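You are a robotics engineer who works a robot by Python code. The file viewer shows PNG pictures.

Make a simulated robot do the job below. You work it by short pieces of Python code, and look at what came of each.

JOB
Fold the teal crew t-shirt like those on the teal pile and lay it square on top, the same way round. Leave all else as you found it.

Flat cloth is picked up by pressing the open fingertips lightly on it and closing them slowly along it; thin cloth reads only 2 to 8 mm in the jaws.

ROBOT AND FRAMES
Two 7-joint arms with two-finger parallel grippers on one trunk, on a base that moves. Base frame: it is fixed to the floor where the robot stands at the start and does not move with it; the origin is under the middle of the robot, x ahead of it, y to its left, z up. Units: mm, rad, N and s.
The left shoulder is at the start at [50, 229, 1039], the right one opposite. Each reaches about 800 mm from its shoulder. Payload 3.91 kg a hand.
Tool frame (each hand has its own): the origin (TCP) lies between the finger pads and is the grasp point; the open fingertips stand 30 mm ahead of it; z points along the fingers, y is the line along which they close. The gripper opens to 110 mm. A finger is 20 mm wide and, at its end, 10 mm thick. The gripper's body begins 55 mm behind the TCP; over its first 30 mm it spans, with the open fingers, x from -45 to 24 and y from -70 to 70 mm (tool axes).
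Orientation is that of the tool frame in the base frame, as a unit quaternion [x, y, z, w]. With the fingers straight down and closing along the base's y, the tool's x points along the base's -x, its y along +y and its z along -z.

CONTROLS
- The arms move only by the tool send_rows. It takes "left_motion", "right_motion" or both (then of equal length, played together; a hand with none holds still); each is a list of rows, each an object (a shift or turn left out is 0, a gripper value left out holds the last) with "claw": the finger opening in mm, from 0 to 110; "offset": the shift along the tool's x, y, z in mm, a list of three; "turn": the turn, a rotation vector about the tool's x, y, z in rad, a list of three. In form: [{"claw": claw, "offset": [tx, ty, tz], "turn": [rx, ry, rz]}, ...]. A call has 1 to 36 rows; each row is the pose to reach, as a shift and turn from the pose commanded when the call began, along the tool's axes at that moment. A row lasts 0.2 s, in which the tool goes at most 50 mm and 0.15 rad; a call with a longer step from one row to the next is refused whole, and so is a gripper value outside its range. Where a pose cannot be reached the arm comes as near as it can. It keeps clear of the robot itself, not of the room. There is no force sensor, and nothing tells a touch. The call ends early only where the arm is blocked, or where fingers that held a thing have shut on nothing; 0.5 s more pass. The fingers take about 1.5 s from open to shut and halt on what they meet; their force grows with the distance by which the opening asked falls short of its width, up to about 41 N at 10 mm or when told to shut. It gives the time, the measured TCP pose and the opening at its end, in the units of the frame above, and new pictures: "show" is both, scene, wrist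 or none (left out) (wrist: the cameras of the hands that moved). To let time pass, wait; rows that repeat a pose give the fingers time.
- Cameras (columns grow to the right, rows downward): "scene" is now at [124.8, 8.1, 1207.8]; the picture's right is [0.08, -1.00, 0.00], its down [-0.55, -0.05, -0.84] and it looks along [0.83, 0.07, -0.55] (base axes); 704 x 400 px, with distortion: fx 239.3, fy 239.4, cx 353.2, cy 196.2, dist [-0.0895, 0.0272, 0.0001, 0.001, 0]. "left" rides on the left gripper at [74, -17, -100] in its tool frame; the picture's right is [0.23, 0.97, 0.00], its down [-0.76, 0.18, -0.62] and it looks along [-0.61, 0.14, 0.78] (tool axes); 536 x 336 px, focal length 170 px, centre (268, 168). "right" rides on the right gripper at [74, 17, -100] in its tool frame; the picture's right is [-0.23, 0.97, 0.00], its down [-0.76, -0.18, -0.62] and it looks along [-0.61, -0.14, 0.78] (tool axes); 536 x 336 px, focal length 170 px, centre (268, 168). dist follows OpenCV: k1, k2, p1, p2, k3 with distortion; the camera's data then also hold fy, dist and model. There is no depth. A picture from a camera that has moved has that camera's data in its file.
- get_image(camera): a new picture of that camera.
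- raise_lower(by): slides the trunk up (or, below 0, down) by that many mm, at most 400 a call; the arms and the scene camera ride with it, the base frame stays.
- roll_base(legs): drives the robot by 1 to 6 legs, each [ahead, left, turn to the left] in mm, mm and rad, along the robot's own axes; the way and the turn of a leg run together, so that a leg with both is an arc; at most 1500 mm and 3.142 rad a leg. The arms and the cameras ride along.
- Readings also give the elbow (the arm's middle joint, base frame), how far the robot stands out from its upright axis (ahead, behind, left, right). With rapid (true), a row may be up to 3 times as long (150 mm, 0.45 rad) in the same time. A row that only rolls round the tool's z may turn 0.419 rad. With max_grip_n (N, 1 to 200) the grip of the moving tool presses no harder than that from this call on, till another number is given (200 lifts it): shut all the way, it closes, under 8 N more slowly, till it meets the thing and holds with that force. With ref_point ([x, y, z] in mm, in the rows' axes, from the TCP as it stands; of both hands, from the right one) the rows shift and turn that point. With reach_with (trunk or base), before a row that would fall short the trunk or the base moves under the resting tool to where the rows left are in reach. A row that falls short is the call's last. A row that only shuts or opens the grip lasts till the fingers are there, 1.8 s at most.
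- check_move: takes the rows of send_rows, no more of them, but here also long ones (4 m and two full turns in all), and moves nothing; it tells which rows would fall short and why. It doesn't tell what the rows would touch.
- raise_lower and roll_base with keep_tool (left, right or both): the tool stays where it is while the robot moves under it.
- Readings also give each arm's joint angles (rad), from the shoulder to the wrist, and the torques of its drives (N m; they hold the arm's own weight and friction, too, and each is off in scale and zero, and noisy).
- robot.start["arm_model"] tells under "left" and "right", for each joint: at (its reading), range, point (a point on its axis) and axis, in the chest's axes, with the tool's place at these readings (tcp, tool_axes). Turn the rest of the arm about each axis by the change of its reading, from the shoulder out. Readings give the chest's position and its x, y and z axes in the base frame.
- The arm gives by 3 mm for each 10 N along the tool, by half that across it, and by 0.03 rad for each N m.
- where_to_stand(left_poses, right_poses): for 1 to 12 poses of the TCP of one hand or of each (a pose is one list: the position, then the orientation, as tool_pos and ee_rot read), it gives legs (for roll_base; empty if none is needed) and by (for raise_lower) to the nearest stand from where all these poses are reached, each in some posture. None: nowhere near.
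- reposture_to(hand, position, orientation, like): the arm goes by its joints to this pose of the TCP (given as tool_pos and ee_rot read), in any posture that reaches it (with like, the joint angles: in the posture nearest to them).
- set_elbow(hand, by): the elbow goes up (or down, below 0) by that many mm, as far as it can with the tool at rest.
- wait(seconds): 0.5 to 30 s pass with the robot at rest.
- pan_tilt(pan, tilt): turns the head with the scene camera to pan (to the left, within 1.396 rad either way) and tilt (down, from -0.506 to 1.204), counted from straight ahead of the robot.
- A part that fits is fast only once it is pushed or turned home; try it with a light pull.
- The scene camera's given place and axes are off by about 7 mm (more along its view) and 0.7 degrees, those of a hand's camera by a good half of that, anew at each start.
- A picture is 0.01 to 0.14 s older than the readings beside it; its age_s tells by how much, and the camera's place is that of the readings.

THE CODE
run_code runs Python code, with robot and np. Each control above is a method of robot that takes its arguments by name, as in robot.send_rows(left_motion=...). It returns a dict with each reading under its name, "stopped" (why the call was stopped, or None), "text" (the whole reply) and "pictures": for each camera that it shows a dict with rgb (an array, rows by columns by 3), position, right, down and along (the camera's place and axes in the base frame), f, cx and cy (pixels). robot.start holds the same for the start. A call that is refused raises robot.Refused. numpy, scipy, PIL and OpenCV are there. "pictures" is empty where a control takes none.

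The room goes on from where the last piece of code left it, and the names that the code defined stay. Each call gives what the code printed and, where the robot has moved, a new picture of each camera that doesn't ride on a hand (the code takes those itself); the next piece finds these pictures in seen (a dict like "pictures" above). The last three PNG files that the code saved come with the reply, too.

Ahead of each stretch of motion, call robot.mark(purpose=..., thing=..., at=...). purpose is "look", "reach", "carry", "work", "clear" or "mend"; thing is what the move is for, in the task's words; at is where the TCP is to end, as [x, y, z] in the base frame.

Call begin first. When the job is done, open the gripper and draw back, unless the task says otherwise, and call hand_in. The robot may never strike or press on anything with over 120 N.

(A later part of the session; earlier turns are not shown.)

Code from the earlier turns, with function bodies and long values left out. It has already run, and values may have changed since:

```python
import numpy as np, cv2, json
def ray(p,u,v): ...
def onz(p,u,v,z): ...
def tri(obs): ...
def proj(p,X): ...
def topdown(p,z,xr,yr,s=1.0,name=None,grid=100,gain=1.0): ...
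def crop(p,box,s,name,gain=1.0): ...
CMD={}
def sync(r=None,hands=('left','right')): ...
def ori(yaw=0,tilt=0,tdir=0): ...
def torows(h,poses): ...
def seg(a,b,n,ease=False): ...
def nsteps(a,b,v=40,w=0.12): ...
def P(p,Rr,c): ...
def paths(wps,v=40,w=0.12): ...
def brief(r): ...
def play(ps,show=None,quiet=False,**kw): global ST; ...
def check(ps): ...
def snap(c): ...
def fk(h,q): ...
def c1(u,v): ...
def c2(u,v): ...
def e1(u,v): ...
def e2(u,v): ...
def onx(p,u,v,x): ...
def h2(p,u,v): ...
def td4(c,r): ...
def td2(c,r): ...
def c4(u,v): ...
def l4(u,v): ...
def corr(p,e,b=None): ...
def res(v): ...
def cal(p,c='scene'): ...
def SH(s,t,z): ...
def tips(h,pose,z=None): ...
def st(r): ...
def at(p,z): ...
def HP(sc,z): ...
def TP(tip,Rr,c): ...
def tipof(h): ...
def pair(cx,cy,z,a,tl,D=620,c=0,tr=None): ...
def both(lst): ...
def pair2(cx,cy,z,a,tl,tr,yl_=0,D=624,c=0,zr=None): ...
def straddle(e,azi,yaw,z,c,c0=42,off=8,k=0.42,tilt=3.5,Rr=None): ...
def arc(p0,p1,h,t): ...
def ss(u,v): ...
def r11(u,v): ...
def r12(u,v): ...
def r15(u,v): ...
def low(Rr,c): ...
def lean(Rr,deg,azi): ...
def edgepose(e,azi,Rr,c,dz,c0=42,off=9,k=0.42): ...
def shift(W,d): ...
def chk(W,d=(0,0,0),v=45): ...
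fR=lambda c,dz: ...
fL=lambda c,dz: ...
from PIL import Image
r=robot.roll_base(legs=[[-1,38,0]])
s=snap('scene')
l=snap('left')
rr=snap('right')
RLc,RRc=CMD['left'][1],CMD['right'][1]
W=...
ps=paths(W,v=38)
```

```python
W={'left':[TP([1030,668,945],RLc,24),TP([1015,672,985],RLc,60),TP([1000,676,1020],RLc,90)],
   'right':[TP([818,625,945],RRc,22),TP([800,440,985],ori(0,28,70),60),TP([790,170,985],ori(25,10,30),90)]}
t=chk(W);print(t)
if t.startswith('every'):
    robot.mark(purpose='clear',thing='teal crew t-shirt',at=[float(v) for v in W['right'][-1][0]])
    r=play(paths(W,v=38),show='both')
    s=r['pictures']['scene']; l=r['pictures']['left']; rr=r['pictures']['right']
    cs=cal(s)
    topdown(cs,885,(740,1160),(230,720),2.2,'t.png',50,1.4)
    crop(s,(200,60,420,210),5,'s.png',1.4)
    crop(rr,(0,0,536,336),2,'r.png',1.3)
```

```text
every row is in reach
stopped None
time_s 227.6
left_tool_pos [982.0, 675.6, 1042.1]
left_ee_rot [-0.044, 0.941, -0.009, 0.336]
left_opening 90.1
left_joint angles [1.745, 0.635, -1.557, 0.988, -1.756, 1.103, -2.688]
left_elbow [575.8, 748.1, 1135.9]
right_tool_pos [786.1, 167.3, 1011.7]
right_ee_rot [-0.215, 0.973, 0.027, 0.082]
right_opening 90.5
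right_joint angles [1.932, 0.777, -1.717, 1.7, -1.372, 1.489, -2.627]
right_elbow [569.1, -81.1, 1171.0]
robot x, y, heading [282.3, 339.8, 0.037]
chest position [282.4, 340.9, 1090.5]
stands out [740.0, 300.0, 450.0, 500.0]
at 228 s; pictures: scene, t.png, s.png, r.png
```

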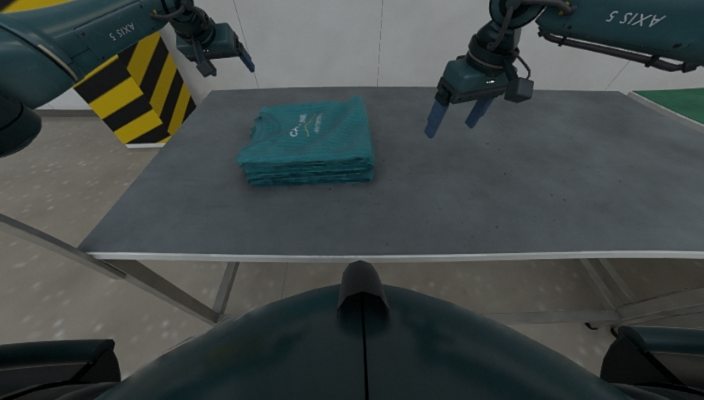

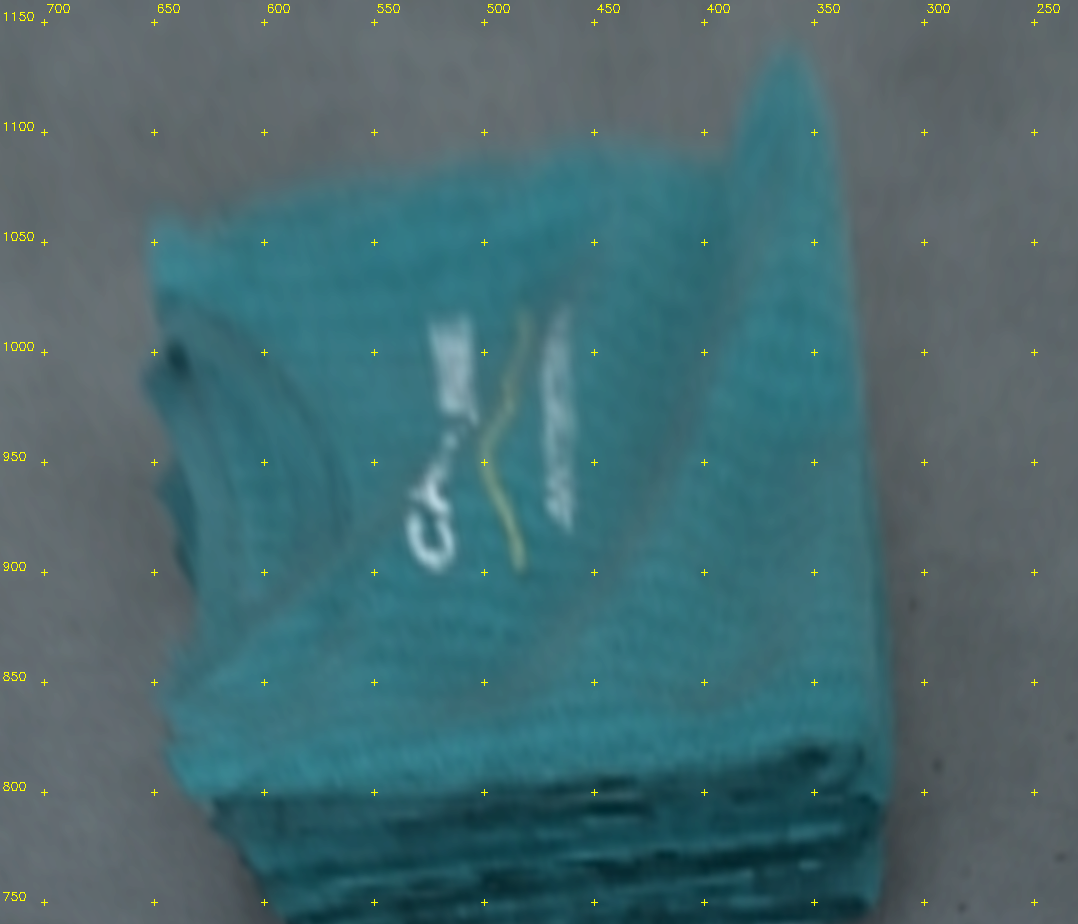

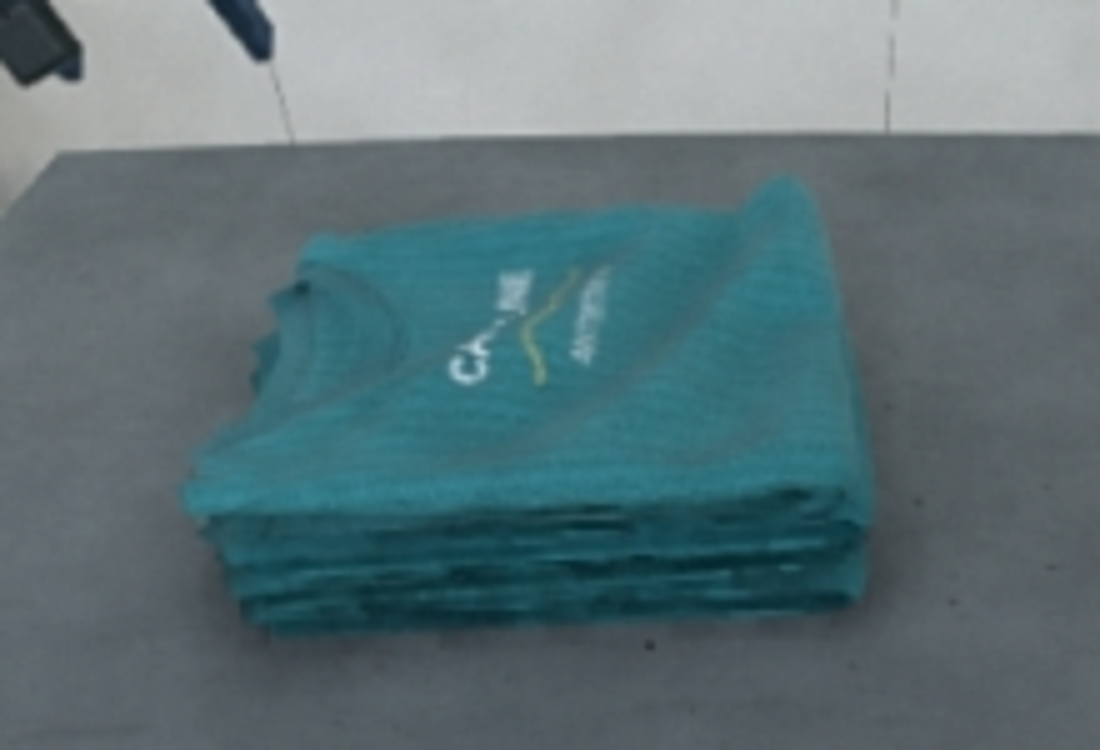

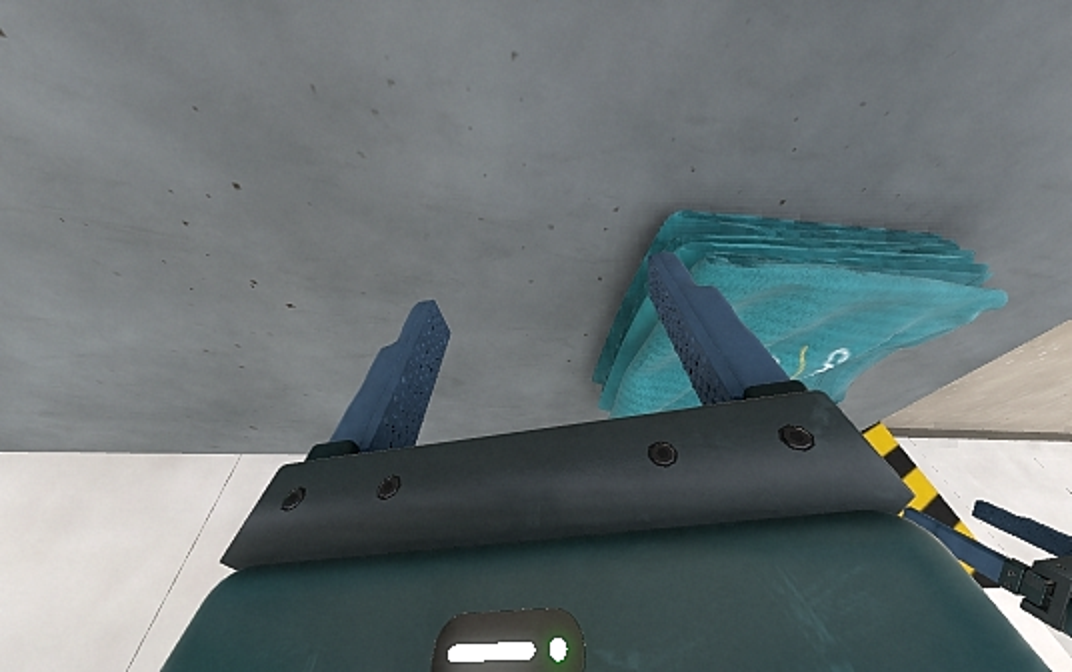

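```python
crop(l,(0,0,536,336),2,'l.png',1.3)
# average several scene pictures to cut grain
acc=np.mean([snap('scene')['rgb'].astype(float) for _ in range(8)],0)
sa=dict(s); sa['rgb']=acc.astype(np.uint8)
a=np.clip((acc-10)*2.2,0,255).astype(np.uint8)
Image.fromarray(a).crop((225,85,390,195)).resize((1320,880),Image.BICUBIC).save('s.png')
acc=np.mean([snap('right')['rgb'].astype(float) for _ in range(6)],0)
Image.fromarray(np.clip(acc*1.4,0,255).astype(np.uint8)).crop((285,90,515,230)).rotate(180).resize((1150,700),Image.BICUBIC).save('r.png')
print({k:v for k,v in cs.items() if k!='rgb'})
```

```text
{'position': array([ 386.76096428,  349.44309069, 1244.19481872]), 'right': array([ 0.02927988, -0.99951792, -0.00330164]), 'down': array([-0.75328008, -0.01992827, -0.65734609]), 'along': array([ 0.65702291,  0.0217613 , -0.75354368]), 'f': 239.3, 'cx': 353.2, 'cy': 196.2, 'fy': 239.4, 'dist': array([-0.0895,  0.0272,  0.0001,  0.001 ,  0.    ]), 'model': 'radial', 'age_s': 0.106}
at 228 s; pictures: l.png, s.png, r.png
```

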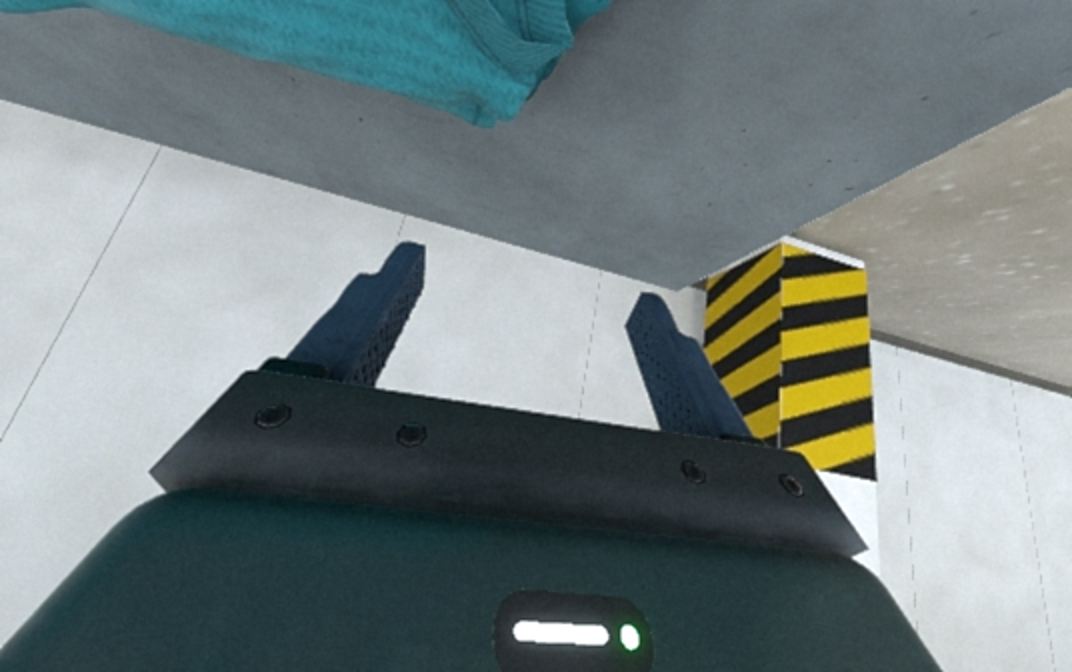

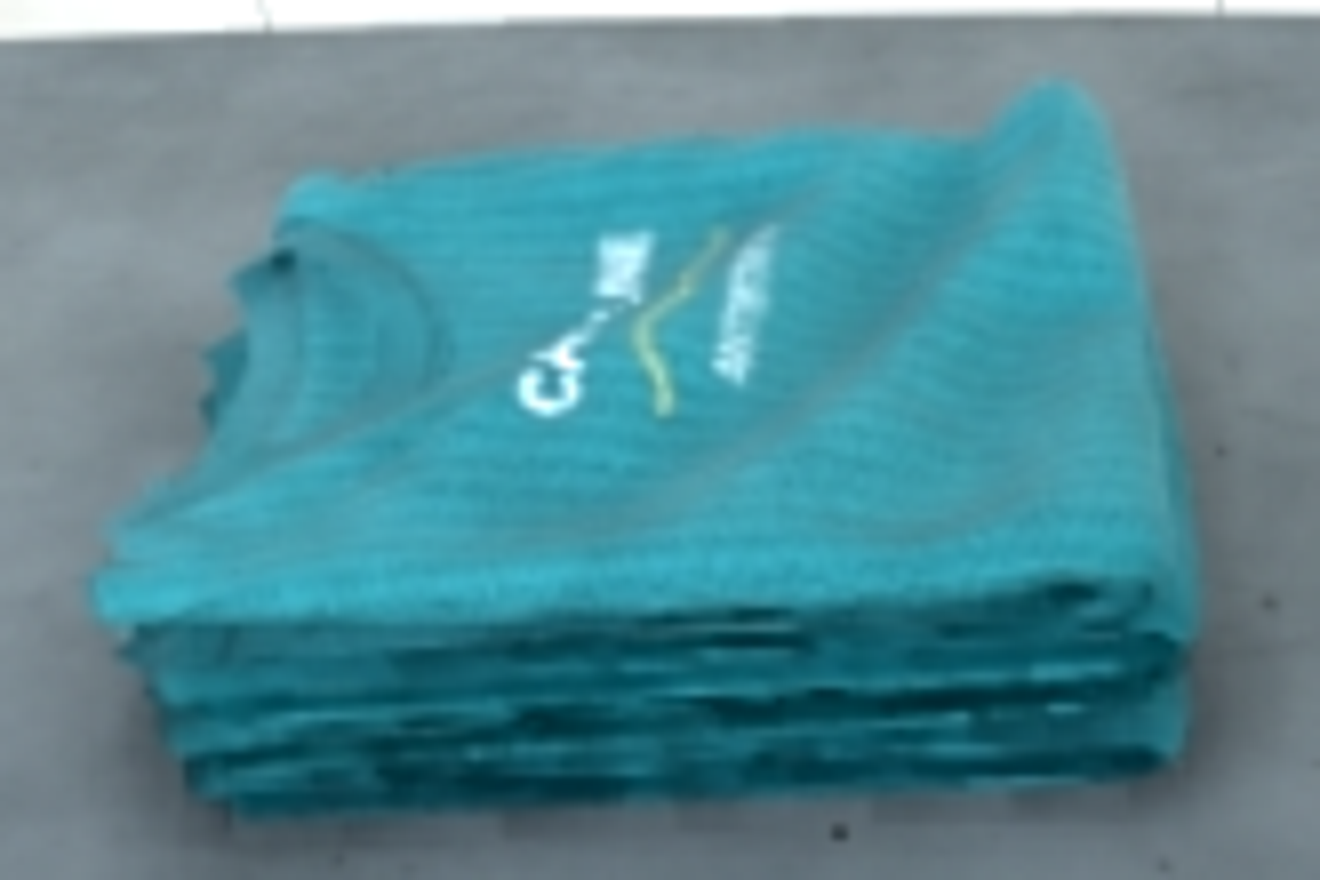

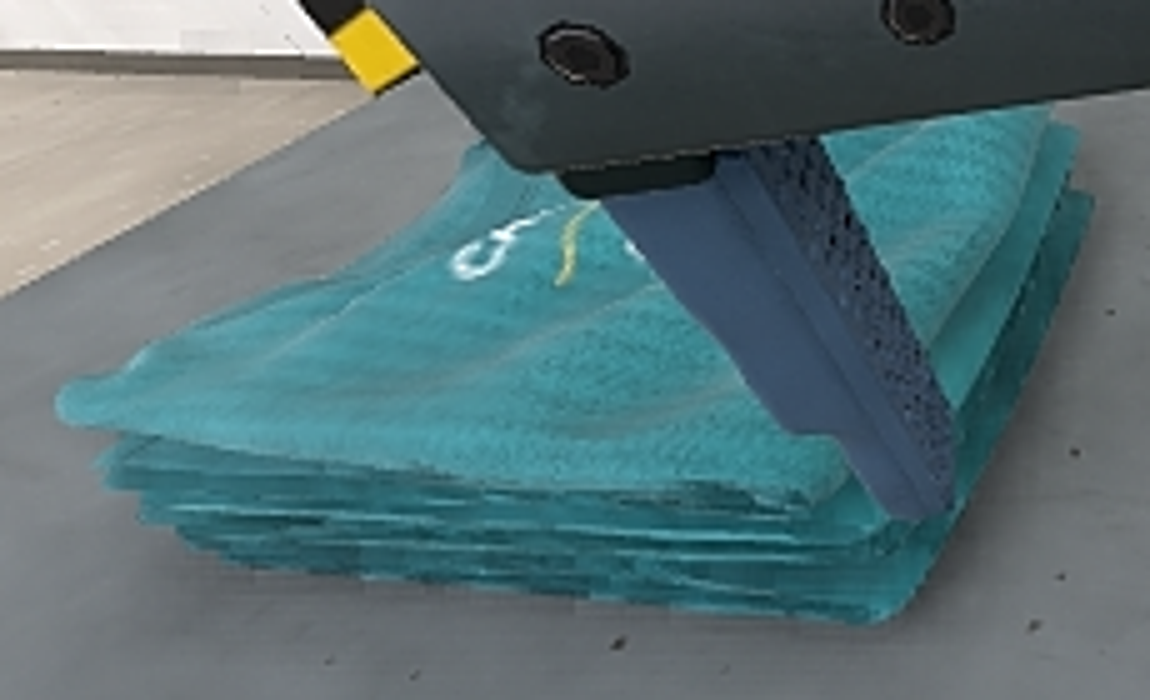

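```python
for z in (895,905,915): print(z,onz(cs,356.9,95,z).round(0), onz(cs,349,102,z).round(0),onz(cs,364.5,101,z).round(0))
for nm,uv,z in (('near fold top',(225+1150/8,85+580/8),880),('near fold',(225+1160/8,85+600/8),870),('pile fold',(225+1190/8,85+640/8),852),('near shoulder',(225+92/8,85+600/8),880),('far shoulder',(225+300/8,85+180/8),890)):
    print(nm,onz(cs,*uv,z).round(0))
def chk1(h,Wl):
    ps=paths({h:Wl},v=45,w=0.14)
    return robot.check_move(**{h+'_motion':torows(h,ps[h])})['text'][:230]
for tilt in (38,42,46,50):
    for az in (18,):
        Rp=ori(az,tilt,az)
        print('right',tilt,az,chk1('right',[TP([1062,358,945],Rp,0),TP([1070,355,878],Rp,0)]))
        Rp=ori(-az,tilt,-az)
        print('left',tilt,-az,chk1('left',[TP([1062,358,945],Rp,0),TP([1070,355,878],Rp,0)]))
```

```text
895 [1114.  360.  895.] [1067.  383.  895.] [1074.  337.  895.]
905 [1093.  360.  905.] [1048.  382.  905.] [1055.  337.  905.]
915 [1072.  360.  915.] [1028.  381.  915.] [1035.  337.  915.]
near fold top [826. 327. 880.]
near fold [829. 323. 870.]
pile fold [832. 313. 852.]
near shoulder [812. 643. 880.]
far shoulder [1044.  644.  890.]
right 38 18 right hand would fall short: row 8, 9, 10 (row 8: joint 7 at its end (1 is at the shoulder); short by 24.0 mm and 0.035 rad; no clear posture reaches the last pose from here; it does with the base 100.0 mm ahead and 0.0 to the lef
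left 38 -18 left hand would fall short: row 7, 8, 9, 10 (row 7: joint 7 at its end (1 is at the shoulder); short by 16.0 mm and 0.017 rad; no clear posture reaches the last pose from here; it does with the base 100.0 mm ahead and 0.0 to the l
right 42 18 right hand would fall short: row 8, 9, 10 (row 8: joint 7 at its end (1 is at the shoulder); short by 6.0 mm and 0.0 rad; no clear posture reaches the last pose from here; it does with the base 100.0 mm ahead and 0.0 to the left; 
left 42 -18 left hand would fall short: row 8, 9, 10 (row 8: joint 7 at its end (1 is at the shoulder); short by 29.0 mm and 0.035 rad; no clear posture reaches the last pose from here; it does with the base 100.0 mm ahead and 0.0 to the left
right 46 18 right hand would fall short: row 10 (row 10: joint 7 at its end (1 is at the shoulder); short by 11.0 mm and 0.0 rad; the last pose is in reach with the trunk moved by -50.0 mm; with reach_with the robot looks for a place from whi
left 46 -18 left hand would fall short: row 9, 10 (row 9: joint 7 at its end (1 is at the shoulder); short by 23.0 mm and 0.0 rad; no clear posture reaches the last pose from here; it does with the base 100.0 mm ahead and 0.0 to the left; wit
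right 50 18 every row is in reach
left 50 -18 left hand would fall short: row 10 (row 10: joint 7 at its end (1 is at the shoulder); short by 9.0 mm and 0.0 rad; the last pose is in reach with the trunk moved by -50.0 mm; with reach_with the robot looks for a place from which
at 228 s; pictures: scene
```

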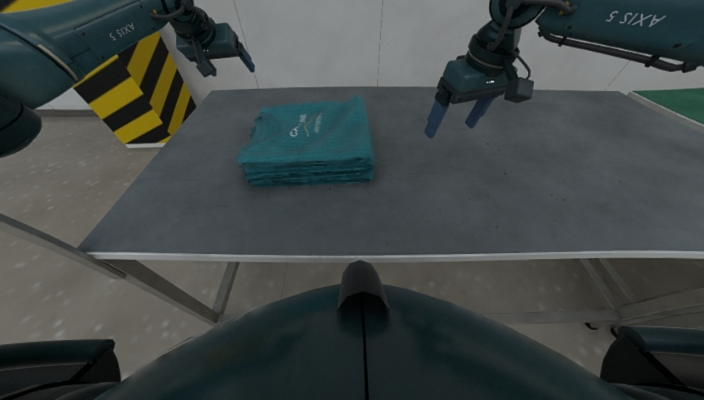

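```python
res=[]
for tilt in (40,44,48):
    for td in (10,20,32):
        for yaw in (-15,0,20,40,55):
            Rp=ori(yaw,tilt,td)
            t=chk1('right',[TP([1062,358,945],Rp,0),TP([1072,355,876],Rp,0)])
            if t.startswith('every'):
                p=TP([1072,355,876],Rp,0)
                cam=p[0]+Rp.apply([74,17,-100])
                body=np.array([p[0]+Rp.apply([x,y,-55]) for x in (-45,24) for y in (-70,70)])
                print(tilt,td,yaw,'cam',cam.round(0),'body low',body[body[:,2].argmin()].round(0))
```

```text
48 10 -15 cam [931. 377. 917.] body low [987. 286. 893.]
48 10 0 cam [927. 359. 910.] body low [999. 276. 905.]
48 10 20 cam [928. 334. 905.] body low [976. 404. 905.]
48 20 -15 cam [931. 364. 924.] body low [991. 279. 887.]
48 20 0 cam [928. 347. 914.] body low [1004.  269.  897.]
48 20 20 cam [930. 322. 907.] body low [1023.  263.  914.]
at 228 s; pictures: scene
```

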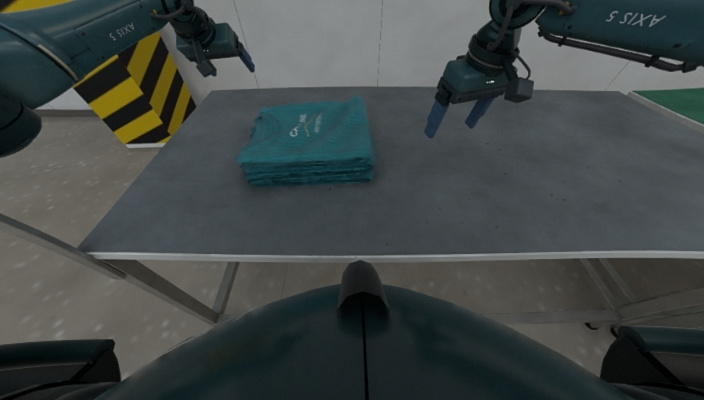

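```python
sA=cal(sa)
robot.mark(purpose='reach',thing='teal crew t-shirt',at=[1008,445,1042])
r=robot.roll_base(legs=[[17,-231,0]]); ST=r; sync(r); brief(r)
print(tipof('left'),tipof('right'))
s=snap('scene'); l=snap('left')
acc=np.mean([snap('scene')['rgb'].astype(float) for _ in range(6)],0)
sb=dict(s); sb['rgb']=acc.astype(np.uint8); sB=cal(sb)
a=np.clip((acc-10)*2.2,0,255).astype(np.uint8)
Image.fromarray(a).crop((150,85,315,195)).resize((1320,880),Image.BICUBIC).save('s.png')
crop(l,(0,0,536,336),2,'l.png',1.3)
```

```text
stopped None
time_s 230.3
left_tool_pos [1007.5, 443.7, 1042.0]
left_ee_rot [-0.044, 0.941, -0.01, 0.335]
left_opening 90.1
left_joint angles [1.745, 0.634, -1.557, 0.988, -1.756, 1.103, -2.688]
left_elbow [601.0, 515.9, 1136.0]
right_tool_pos [811.3, -64.5, 1012.5]
right_ee_rot [-0.214, 0.973, 0.026, 0.082]
right_opening 90.5
right_joint angles [1.934, 0.775, -1.717, 1.698, -1.372, 1.491, -2.625]
right_elbow [593.9, -312.8, 1171.1]
robot x, y, heading [311.3, 107.5, 0.032]
chest position [308.0, 108.9, 1090.6]
stands out [740.0, 300.0, 450.0, 500.0]
[1025.18236205  443.99855703 1020.29182329] [815.45674376 -62.10044403 984.91443108]
at 230 s; pictures: scene, s.png, l.png
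```

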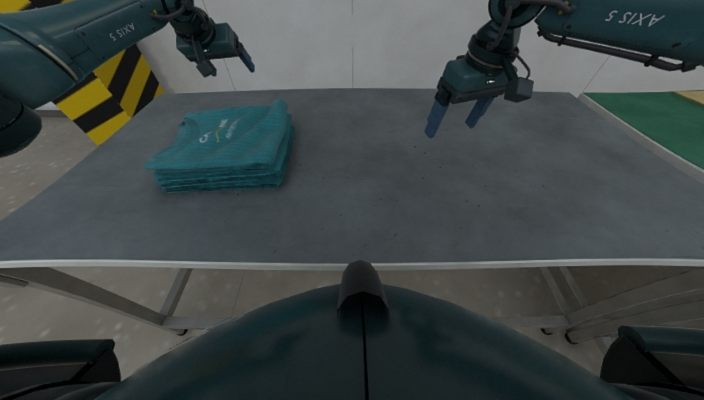

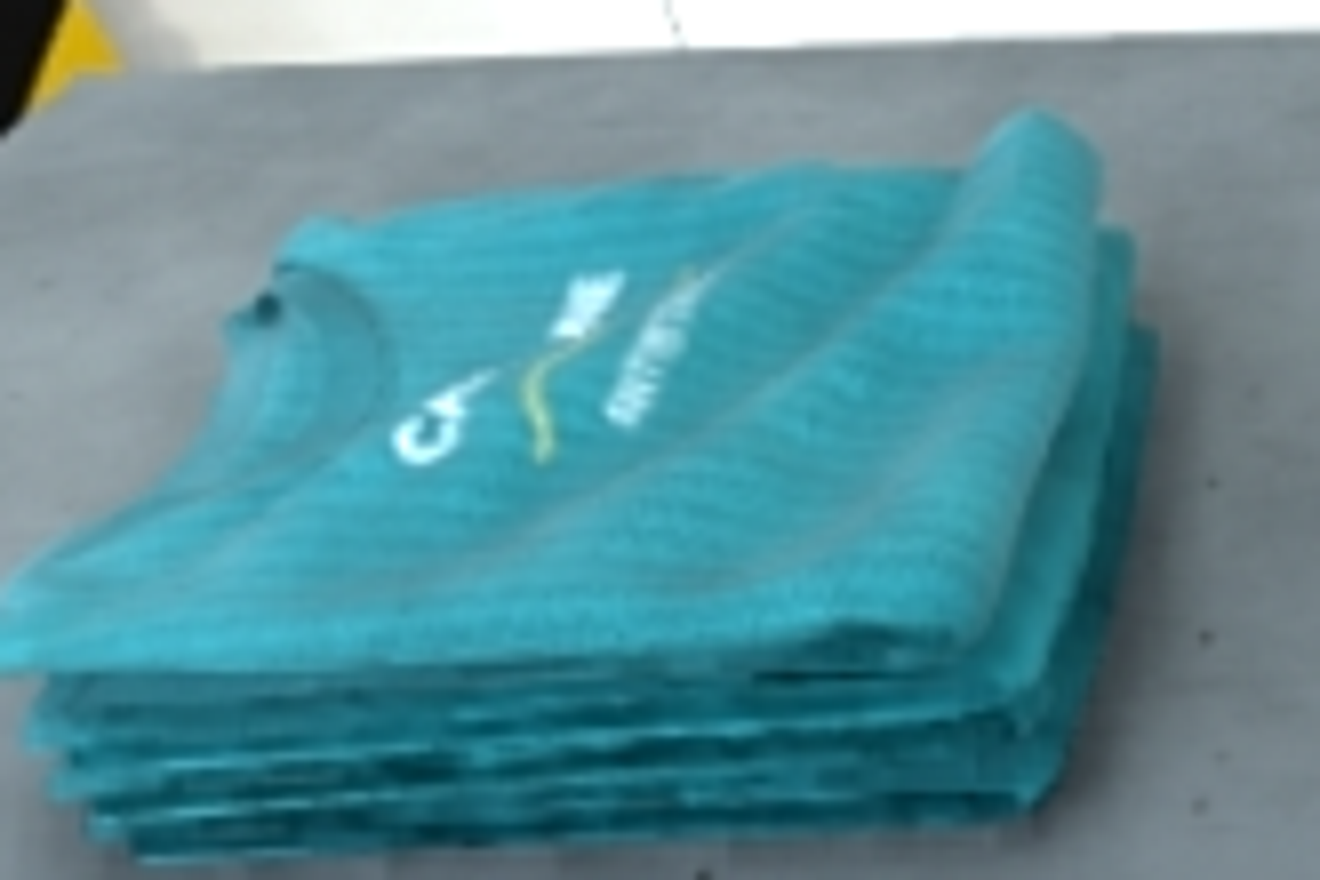

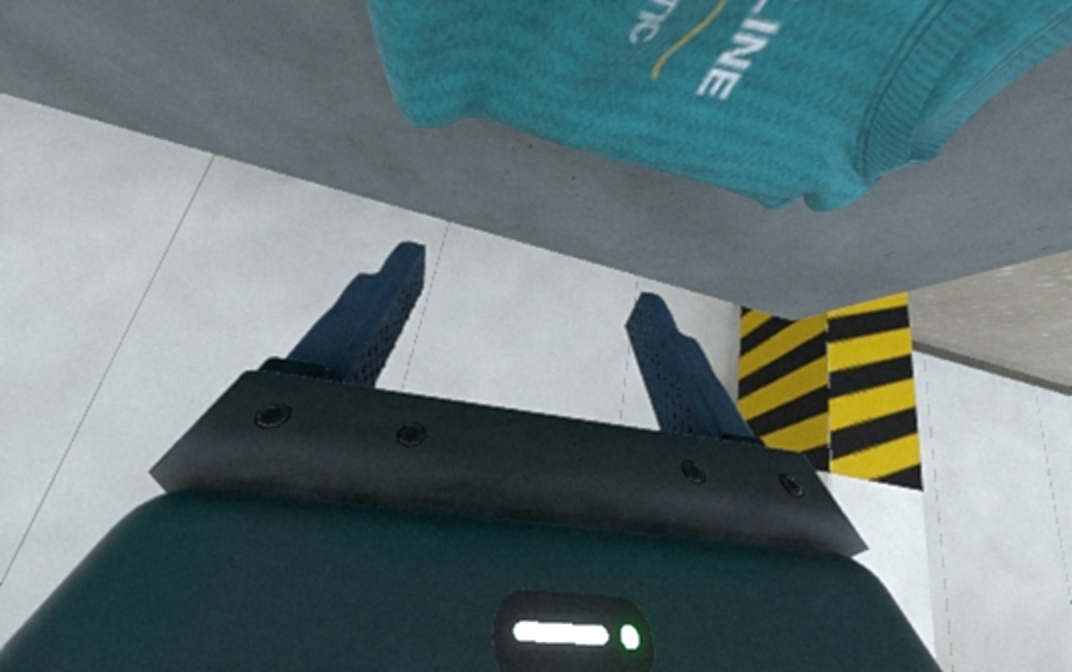

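```python
cl_=cal(l,'left')
def A_(x,y): return (sA,225+x/8-0.5,85+y/8-0.5)
def B_(x,y): return (sB,150+x/8-0.5,85+y/8-0.5)
def L_(x,y): return (cl_,x/2-0.5,y/2-0.5)
print('corner',tri([A_(1055,80),B_(1037,108),L_(418,126)]))
print('valley',tri([A_(985,135),B_(965,172),L_(475,117)]))
print('yellow far end',tri([A_(722,232),B_(690,268),L_(656,76)]))
print('E',tri([A_(628,235),B_(600,272),L_(715,96)]))
print('yellow near end',tri([A_(663,412),B_(543,460)]))
print('C',tri([A_(548,392),B_(425,442)]))
print('yellow apex',tri([A_(640,325),B_(528,392)]))
print('far shoulder',tri([A_(310,176),B_(315,218),L_(825,210)]))
print('near fold hole',tri([A_(1075,592),B_(865,635)]))
Rp=ori(2,39,2)
for tip in ([1072,360,876],[1078,358,872]):
    print(chk1('left',[TP([1066,364,940],Rp,0),TP(tip,Rp,0)]))
```

```text
corner (array([1091.53387207,  361.8262869 ,  908.16974038]), [0.9, 0.6, 0.4])
valley (array([1089.30019584,  392.43620868,  886.01801089]), [3.8, 3.1, 2.5])
yellow far end (array([1026.58855045,  485.3075561 ,  879.95216211]), [2.2, 1.1, 3.0])
E (array([1022.06197554,  519.27399154,  881.68203927]), [2.3, 2.1, 3.9])
yellow near end (array([899.27633989, 483.33899736, 887.66822022]), [0.0, 0.0])
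C (array([896.67921771, 518.59754234, 896.86126159]), [0.0, 0.0])
yellow apex (array([920.28749531, 491.75245834, 902.90710985]), [3.0, 3.0])
far shoulder (array([1054.39033524,  646.14937559,  889.0211399 ]), [1.5, 1.6, 2.8])
near fold hole (array([816.52204485, 350.14600679, 885.67028789]), [0.8, 0.8])
every row is in reach
every row is in reach
at 230 s; pictures: scene
```

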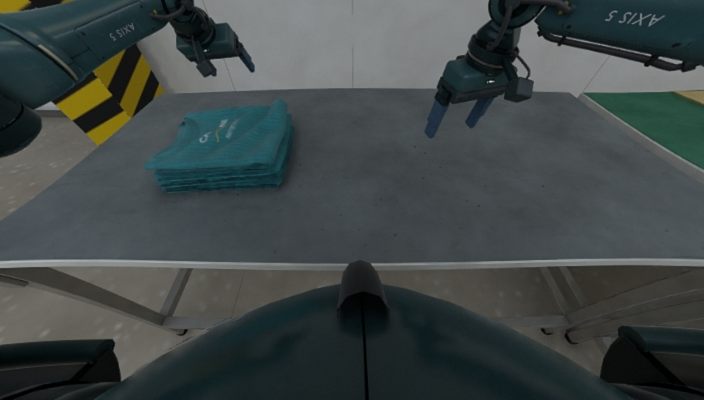

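```python
Rp=ori(2,39,2)
robot.mark(purpose='work',thing='teal crew t-shirt',at=[float(v) for v in TP([1074,356,878],Rp,0)[0]])
ps=paths({'left':[TP([1070,372,935],Rp,0)]},v=17)
ps['left']+=seg(ps['left'][-1],TP([1074,368,905],Rp,0),2)
ps['left']+=seg(ps['left'][-1],TP([1075,356,879],Rp,0),4)
r=play(ps,show='both')
s=r['pictures']['scene']; l=r['pictures']['left']
print(np.array(r['left_tool_pos'])-CMD['left'][0])
crop(s,(150,60,340,200),6,'s.png',1.8)
crop(l,(0,0,536,336),2,'l.png',1.3)
```

```text
stopped None
time_s 233.4
left_tool_pos [1057.5, 356.0, 901.9]
left_ee_rot [-0.018, 0.942, 0.005, 0.334]
left_opening 0.0
left_joint angles [1.515, 0.309, -1.616, 0.658, -1.841, 0.862, -2.674]
left_elbow [648.1, 424.9, 1073.1]
right_tool_pos [811.1, -64.7, 1012.6]
right_ee_rot [-0.214, 0.973, 0.026, 0.082]
right_opening 90.5
right_joint angles [1.934, 0.775, -1.717, 1.698, -1.372, 1.491, -2.625]
right_elbow [593.9, -312.8, 1171.1]
robot x, y, heading [311.3, 107.3, 0.034]
chest position [307.8, 108.6, 1090.7]
stands out [780.0, 300.0, 360.0, 500.0]
[0.11023673 0.61496302 1.13991308]
at 233 s; pictures: scene, s.png, l.png
```

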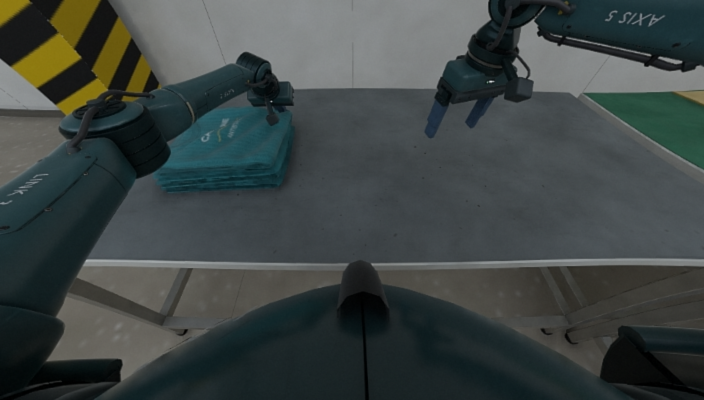

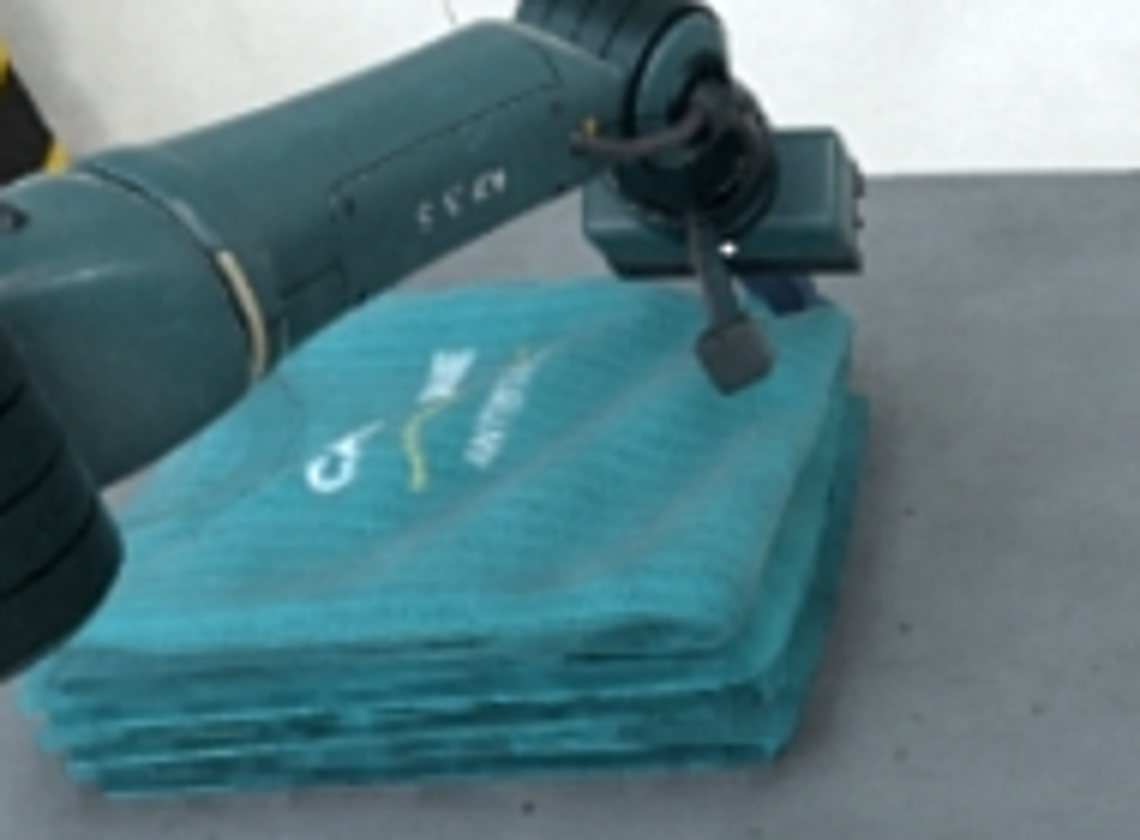

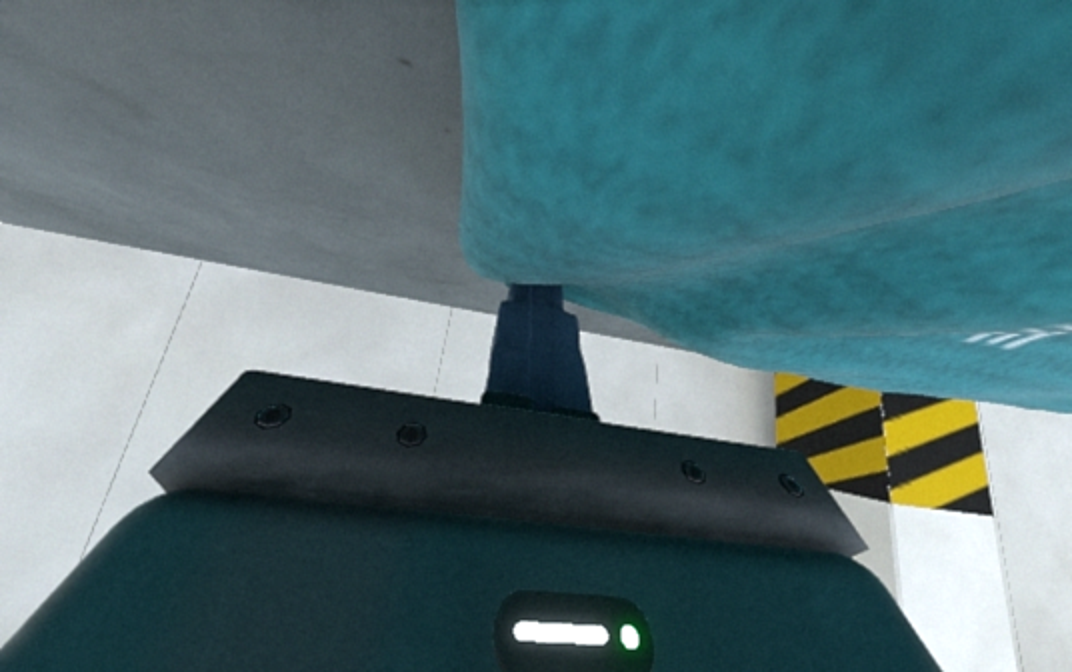

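```python
r=play({'left':seg(CMD['left'],TP([1075,354,874],Rp,0),3)},quiet=True)
print(np.array(r['left_tool_pos'])-CMD['left'][0], r['left_joint torques'])
robot.mark(purpose='clear',thing='teal crew t-shirt',at=[float(v) for v in TP([1030,350,975],Rp,0)[0]])
ps={'left':seg(CMD['left'],TP([1072,351,915],Rp,0),3)}
ps['left']+=seg(ps['left'][-1],TP([1030,350,975],Rp,0),2)
r=play(ps,show='both')
s=r['pictures']['scene']; l=r['pictures']['left']
crop(s,(150,60,340,200),6,'s.png',1.8)
crop(l,(0,0,536,336),2,'l.png',1.3)
```

```text
[0.31023673 1.21496302 4.83991308] [11.71, -2.04, 1.52, 2.18, 0.52, -0.01, 0.05]
stopped None
time_s 236.0
left_tool_pos [1012.2, 349.5, 996.4]
left_ee_rot [-0.017, 0.942, 0.006, 0.335]
left_opening 0.0
left_joint angles [1.696, 0.499, -1.625, 1.068, -1.876, 1.066, -2.478]
left_elbow [624.9, 479.9, 1125.0]
right_tool_pos [811.5, -64.8, 1012.3]
right_ee_rot [-0.215, 0.973, 0.027, 0.082]
right_opening 90.5
right_joint angles [1.934, 0.775, -1.717, 1.698, -1.372, 1.491, -2.625]
right_elbow [593.9, -312.8, 1171.1]
robot x, y, heading [311.3, 107.3, 0.032]
chest position [308.3, 108.7, 1090.5]
stands out [740.0, 300.0, 420.0, 500.0]
at 236 s; pictures: scene, s.png, l.png
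```

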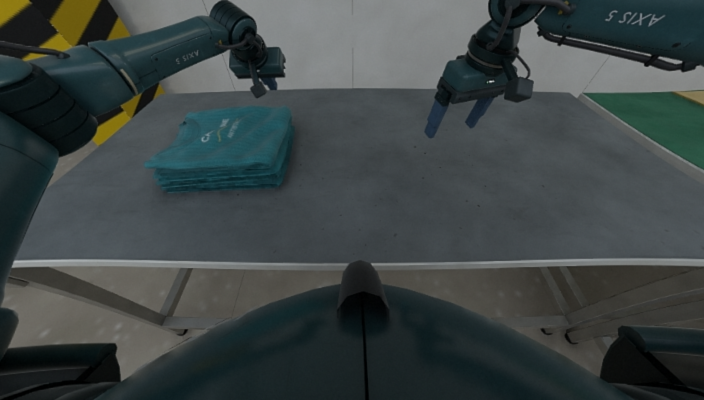

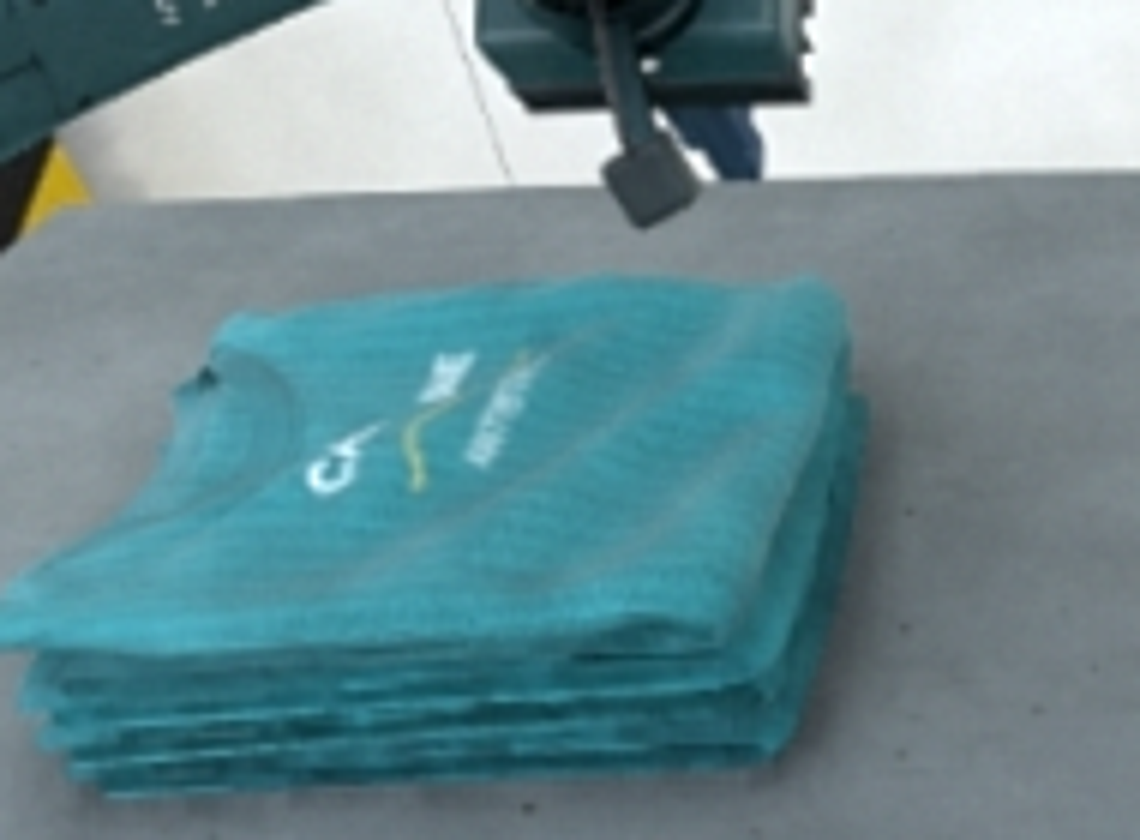

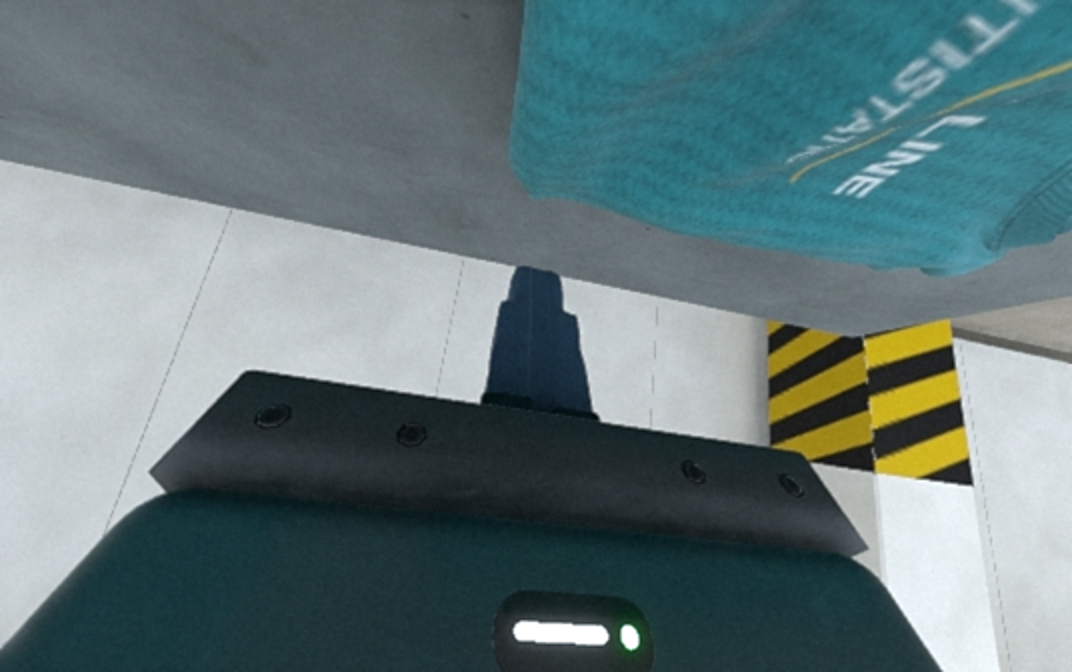

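```python
lC=cal(l,'left'); lB=cl_
Rq=ori(38,12,38)
Wl=[TP([905,500,965],Rq,40)]
t=chk1('left',Wl+[TP([912,512,880],Rq,40)]);print(t)
if t.startswith('every'):
    robot.mark(purpose='reach',thing='teal crew t-shirt',at=[float(v) for v in Wl[0][0]])
    r=play(paths({'left':Wl},v=32),show='both')
    s=r['pictures']['scene']; l=r['pictures']['left']; lD=cal(l,'left')
    crop(l,(0,0,536,336),2,'l.png',1.3)
    topdown(lD,888,(780,1120),(300,690),2.6,'t.png',50,1.4)
    topdown(sB,888,(780,1120),(300,690),2.6,'t2.png',50,1.8)
```

```text
every row is in reach
stopped None
time_s 237.9
left_tool_pos [900.3, 496.3, 992.6]
left_ee_rot [-0.324, 0.941, 0.033, 0.097]
left_opening 39.8
left_joint angles [1.763, 0.744, -1.62, 1.08, -1.653, 1.59, -2.187]
left_elbow [580.0, 542.8, 1135.9]
right_tool_pos [811.4, -64.8, 1012.4]
right_ee_rot [-0.214, 0.973, 0.026, 0.082]
right_opening 90.5
right_joint angles [1.934, 0.775, -1.717, 1.698, -1.372, 1.491, -2.625]
right_elbow [593.9, -312.8, 1171.1]
robot x, y, heading [311.3, 107.3, 0.032]
chest position [308.2, 108.7, 1090.5]
stands out [650.0, 300.0, 480.0, 500.0]
at 238 s; pictures: scene, l.png, t.png, t2.png
```

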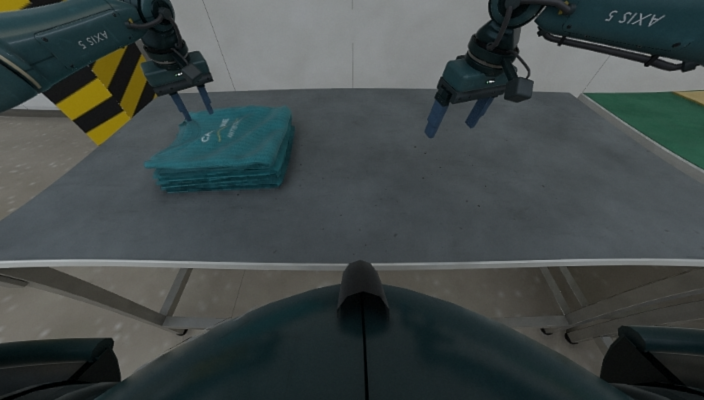

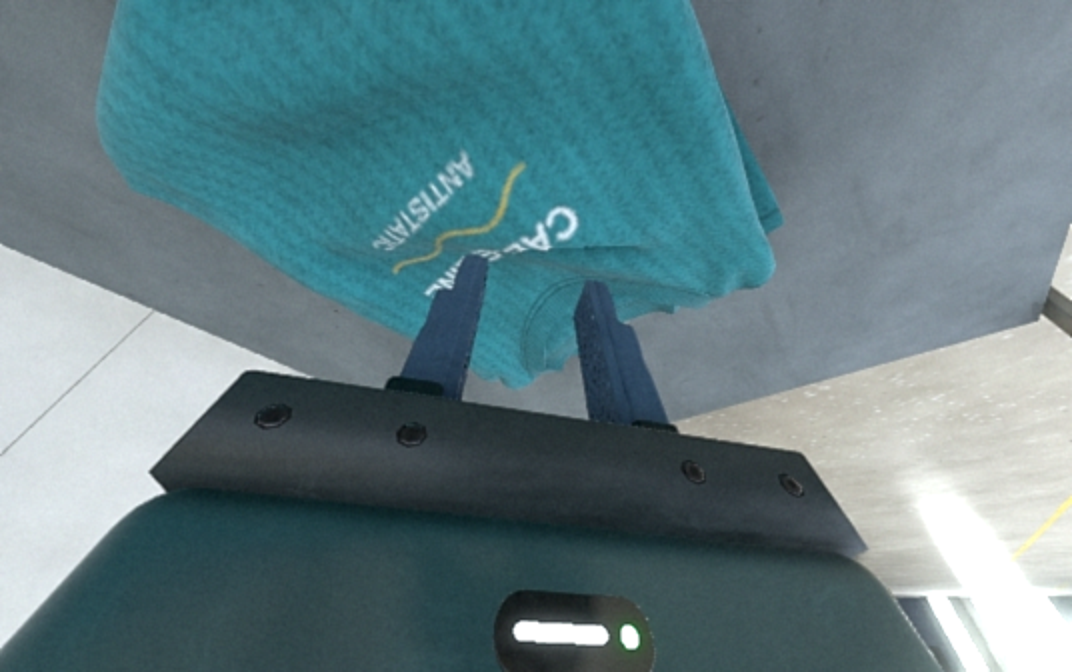

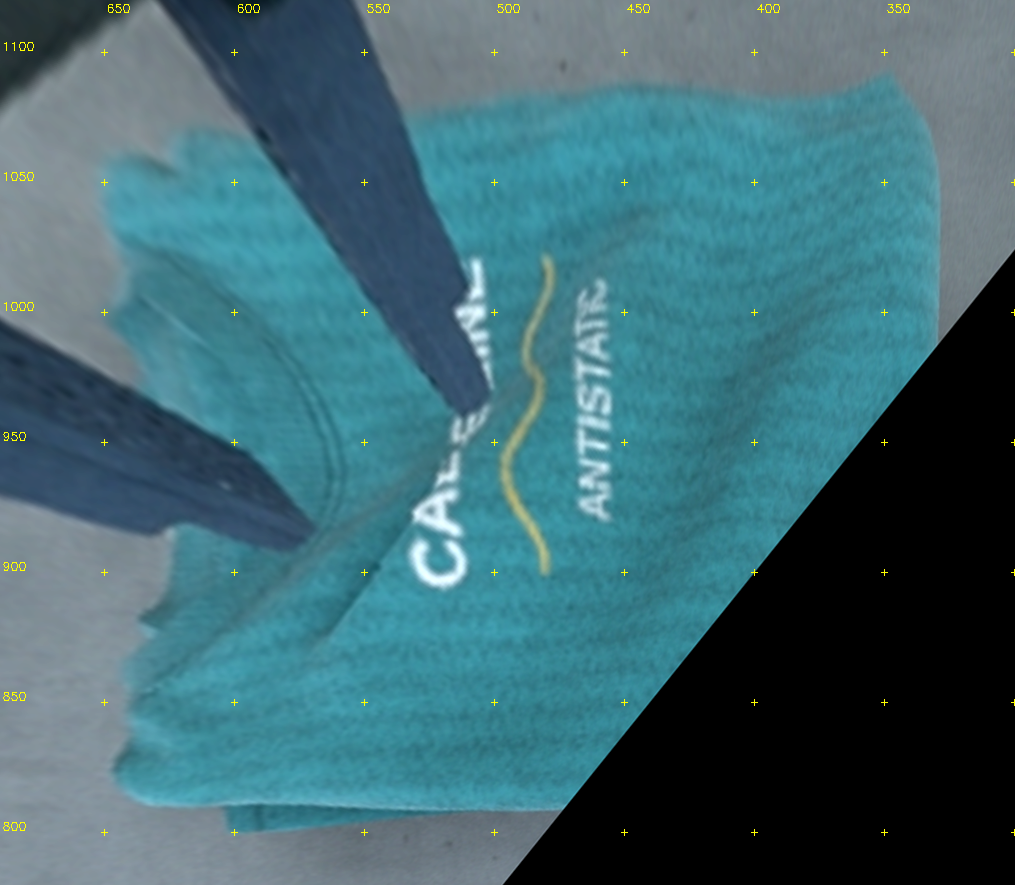

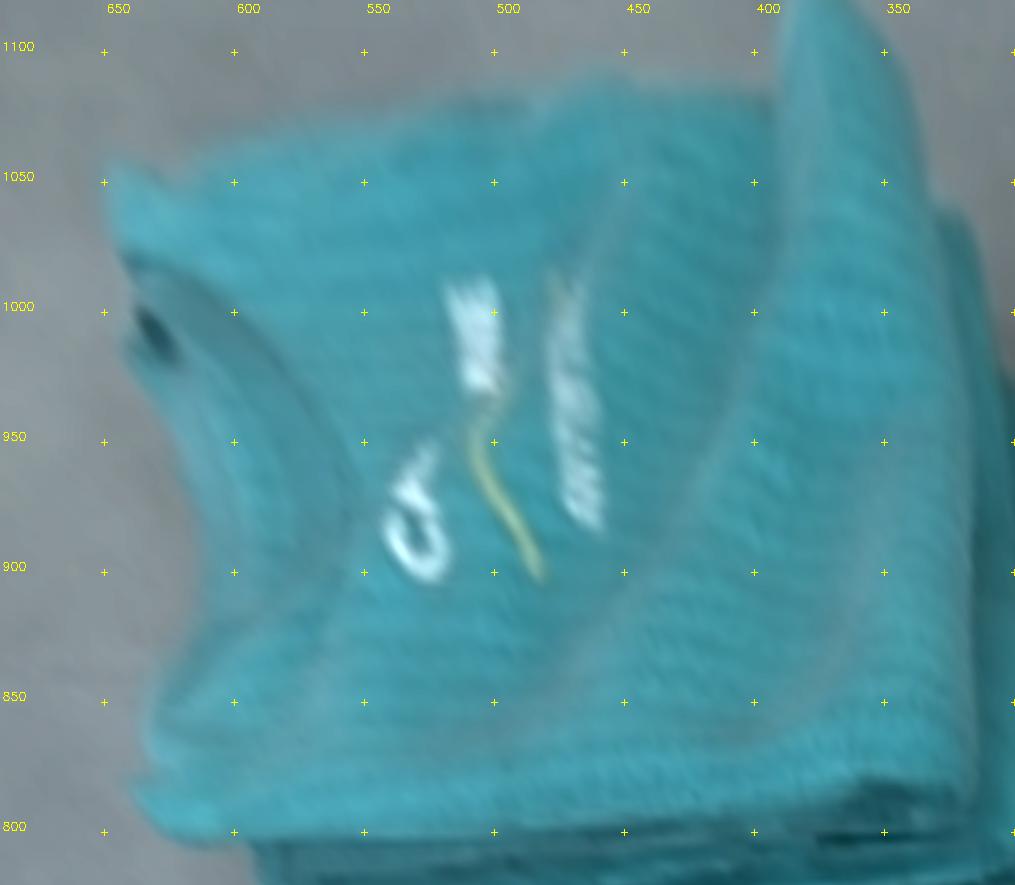

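```python
acc=np.mean([snap('left')['rgb'].astype(float) for _ in range(8)],0)
la=dict(l); la['rgb']=acc.astype(np.uint8); lD=cal(la,'left')
im=topdown(lD,896,(820,1000),(440,660),5,None,50,1.0).astype(float)
im=np.clip((im-40)*1.9,0,255).astype(np.uint8); Image.fromarray(im).save('t.png')
acc=np.mean([snap('scene')['rgb'].astype(float) for _ in range(8)],0)
sc_=dict(s); sc_['rgb']=acc.astype(np.uint8); sC=cal(sc_)
def D_(x,y): return (lD,x/2-0.5,y/2-0.5)
print('C',tri([A_(548,392),B_(425,442),D_(562,224)]))
print('yellow near end',tri([A_(663,412),B_(543,460),D_(523,166)]))
print('yellow apex',tri([A_(640,325),B_(528,392),D_(490,228)]))
print('yellow far end',tri([(lC,792/2-.5,180/2-.5),L_(656,76),D_(395,272)]))
print('corner',tri([(lC,535/2-.5,197/2-.5),(sC,150+805/6-.5,60+279/6-.5),D_(135,192)]))
```

```text
C (array([901.55343999, 520.36979343, 893.61635446]), [0.2, 1.8, 1.7])
yellow near end (array([900.25443464, 482.81179961, 887.1005343 ]), [0.8, 1.0, 1.8])
yellow apex (array([934.41761617, 496.50408913, 894.87691547]), [2.4, 5.9, 4.0])
yellow far end (array([1025.41833506,  483.98208913,  883.15558017]), [1.4, 3.5, 2.6])
corner (array([1089.37812044,  351.20026518,  887.76994551]), [1.9, 3.8, 2.2])
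at 238 s; pictures: t.png
```

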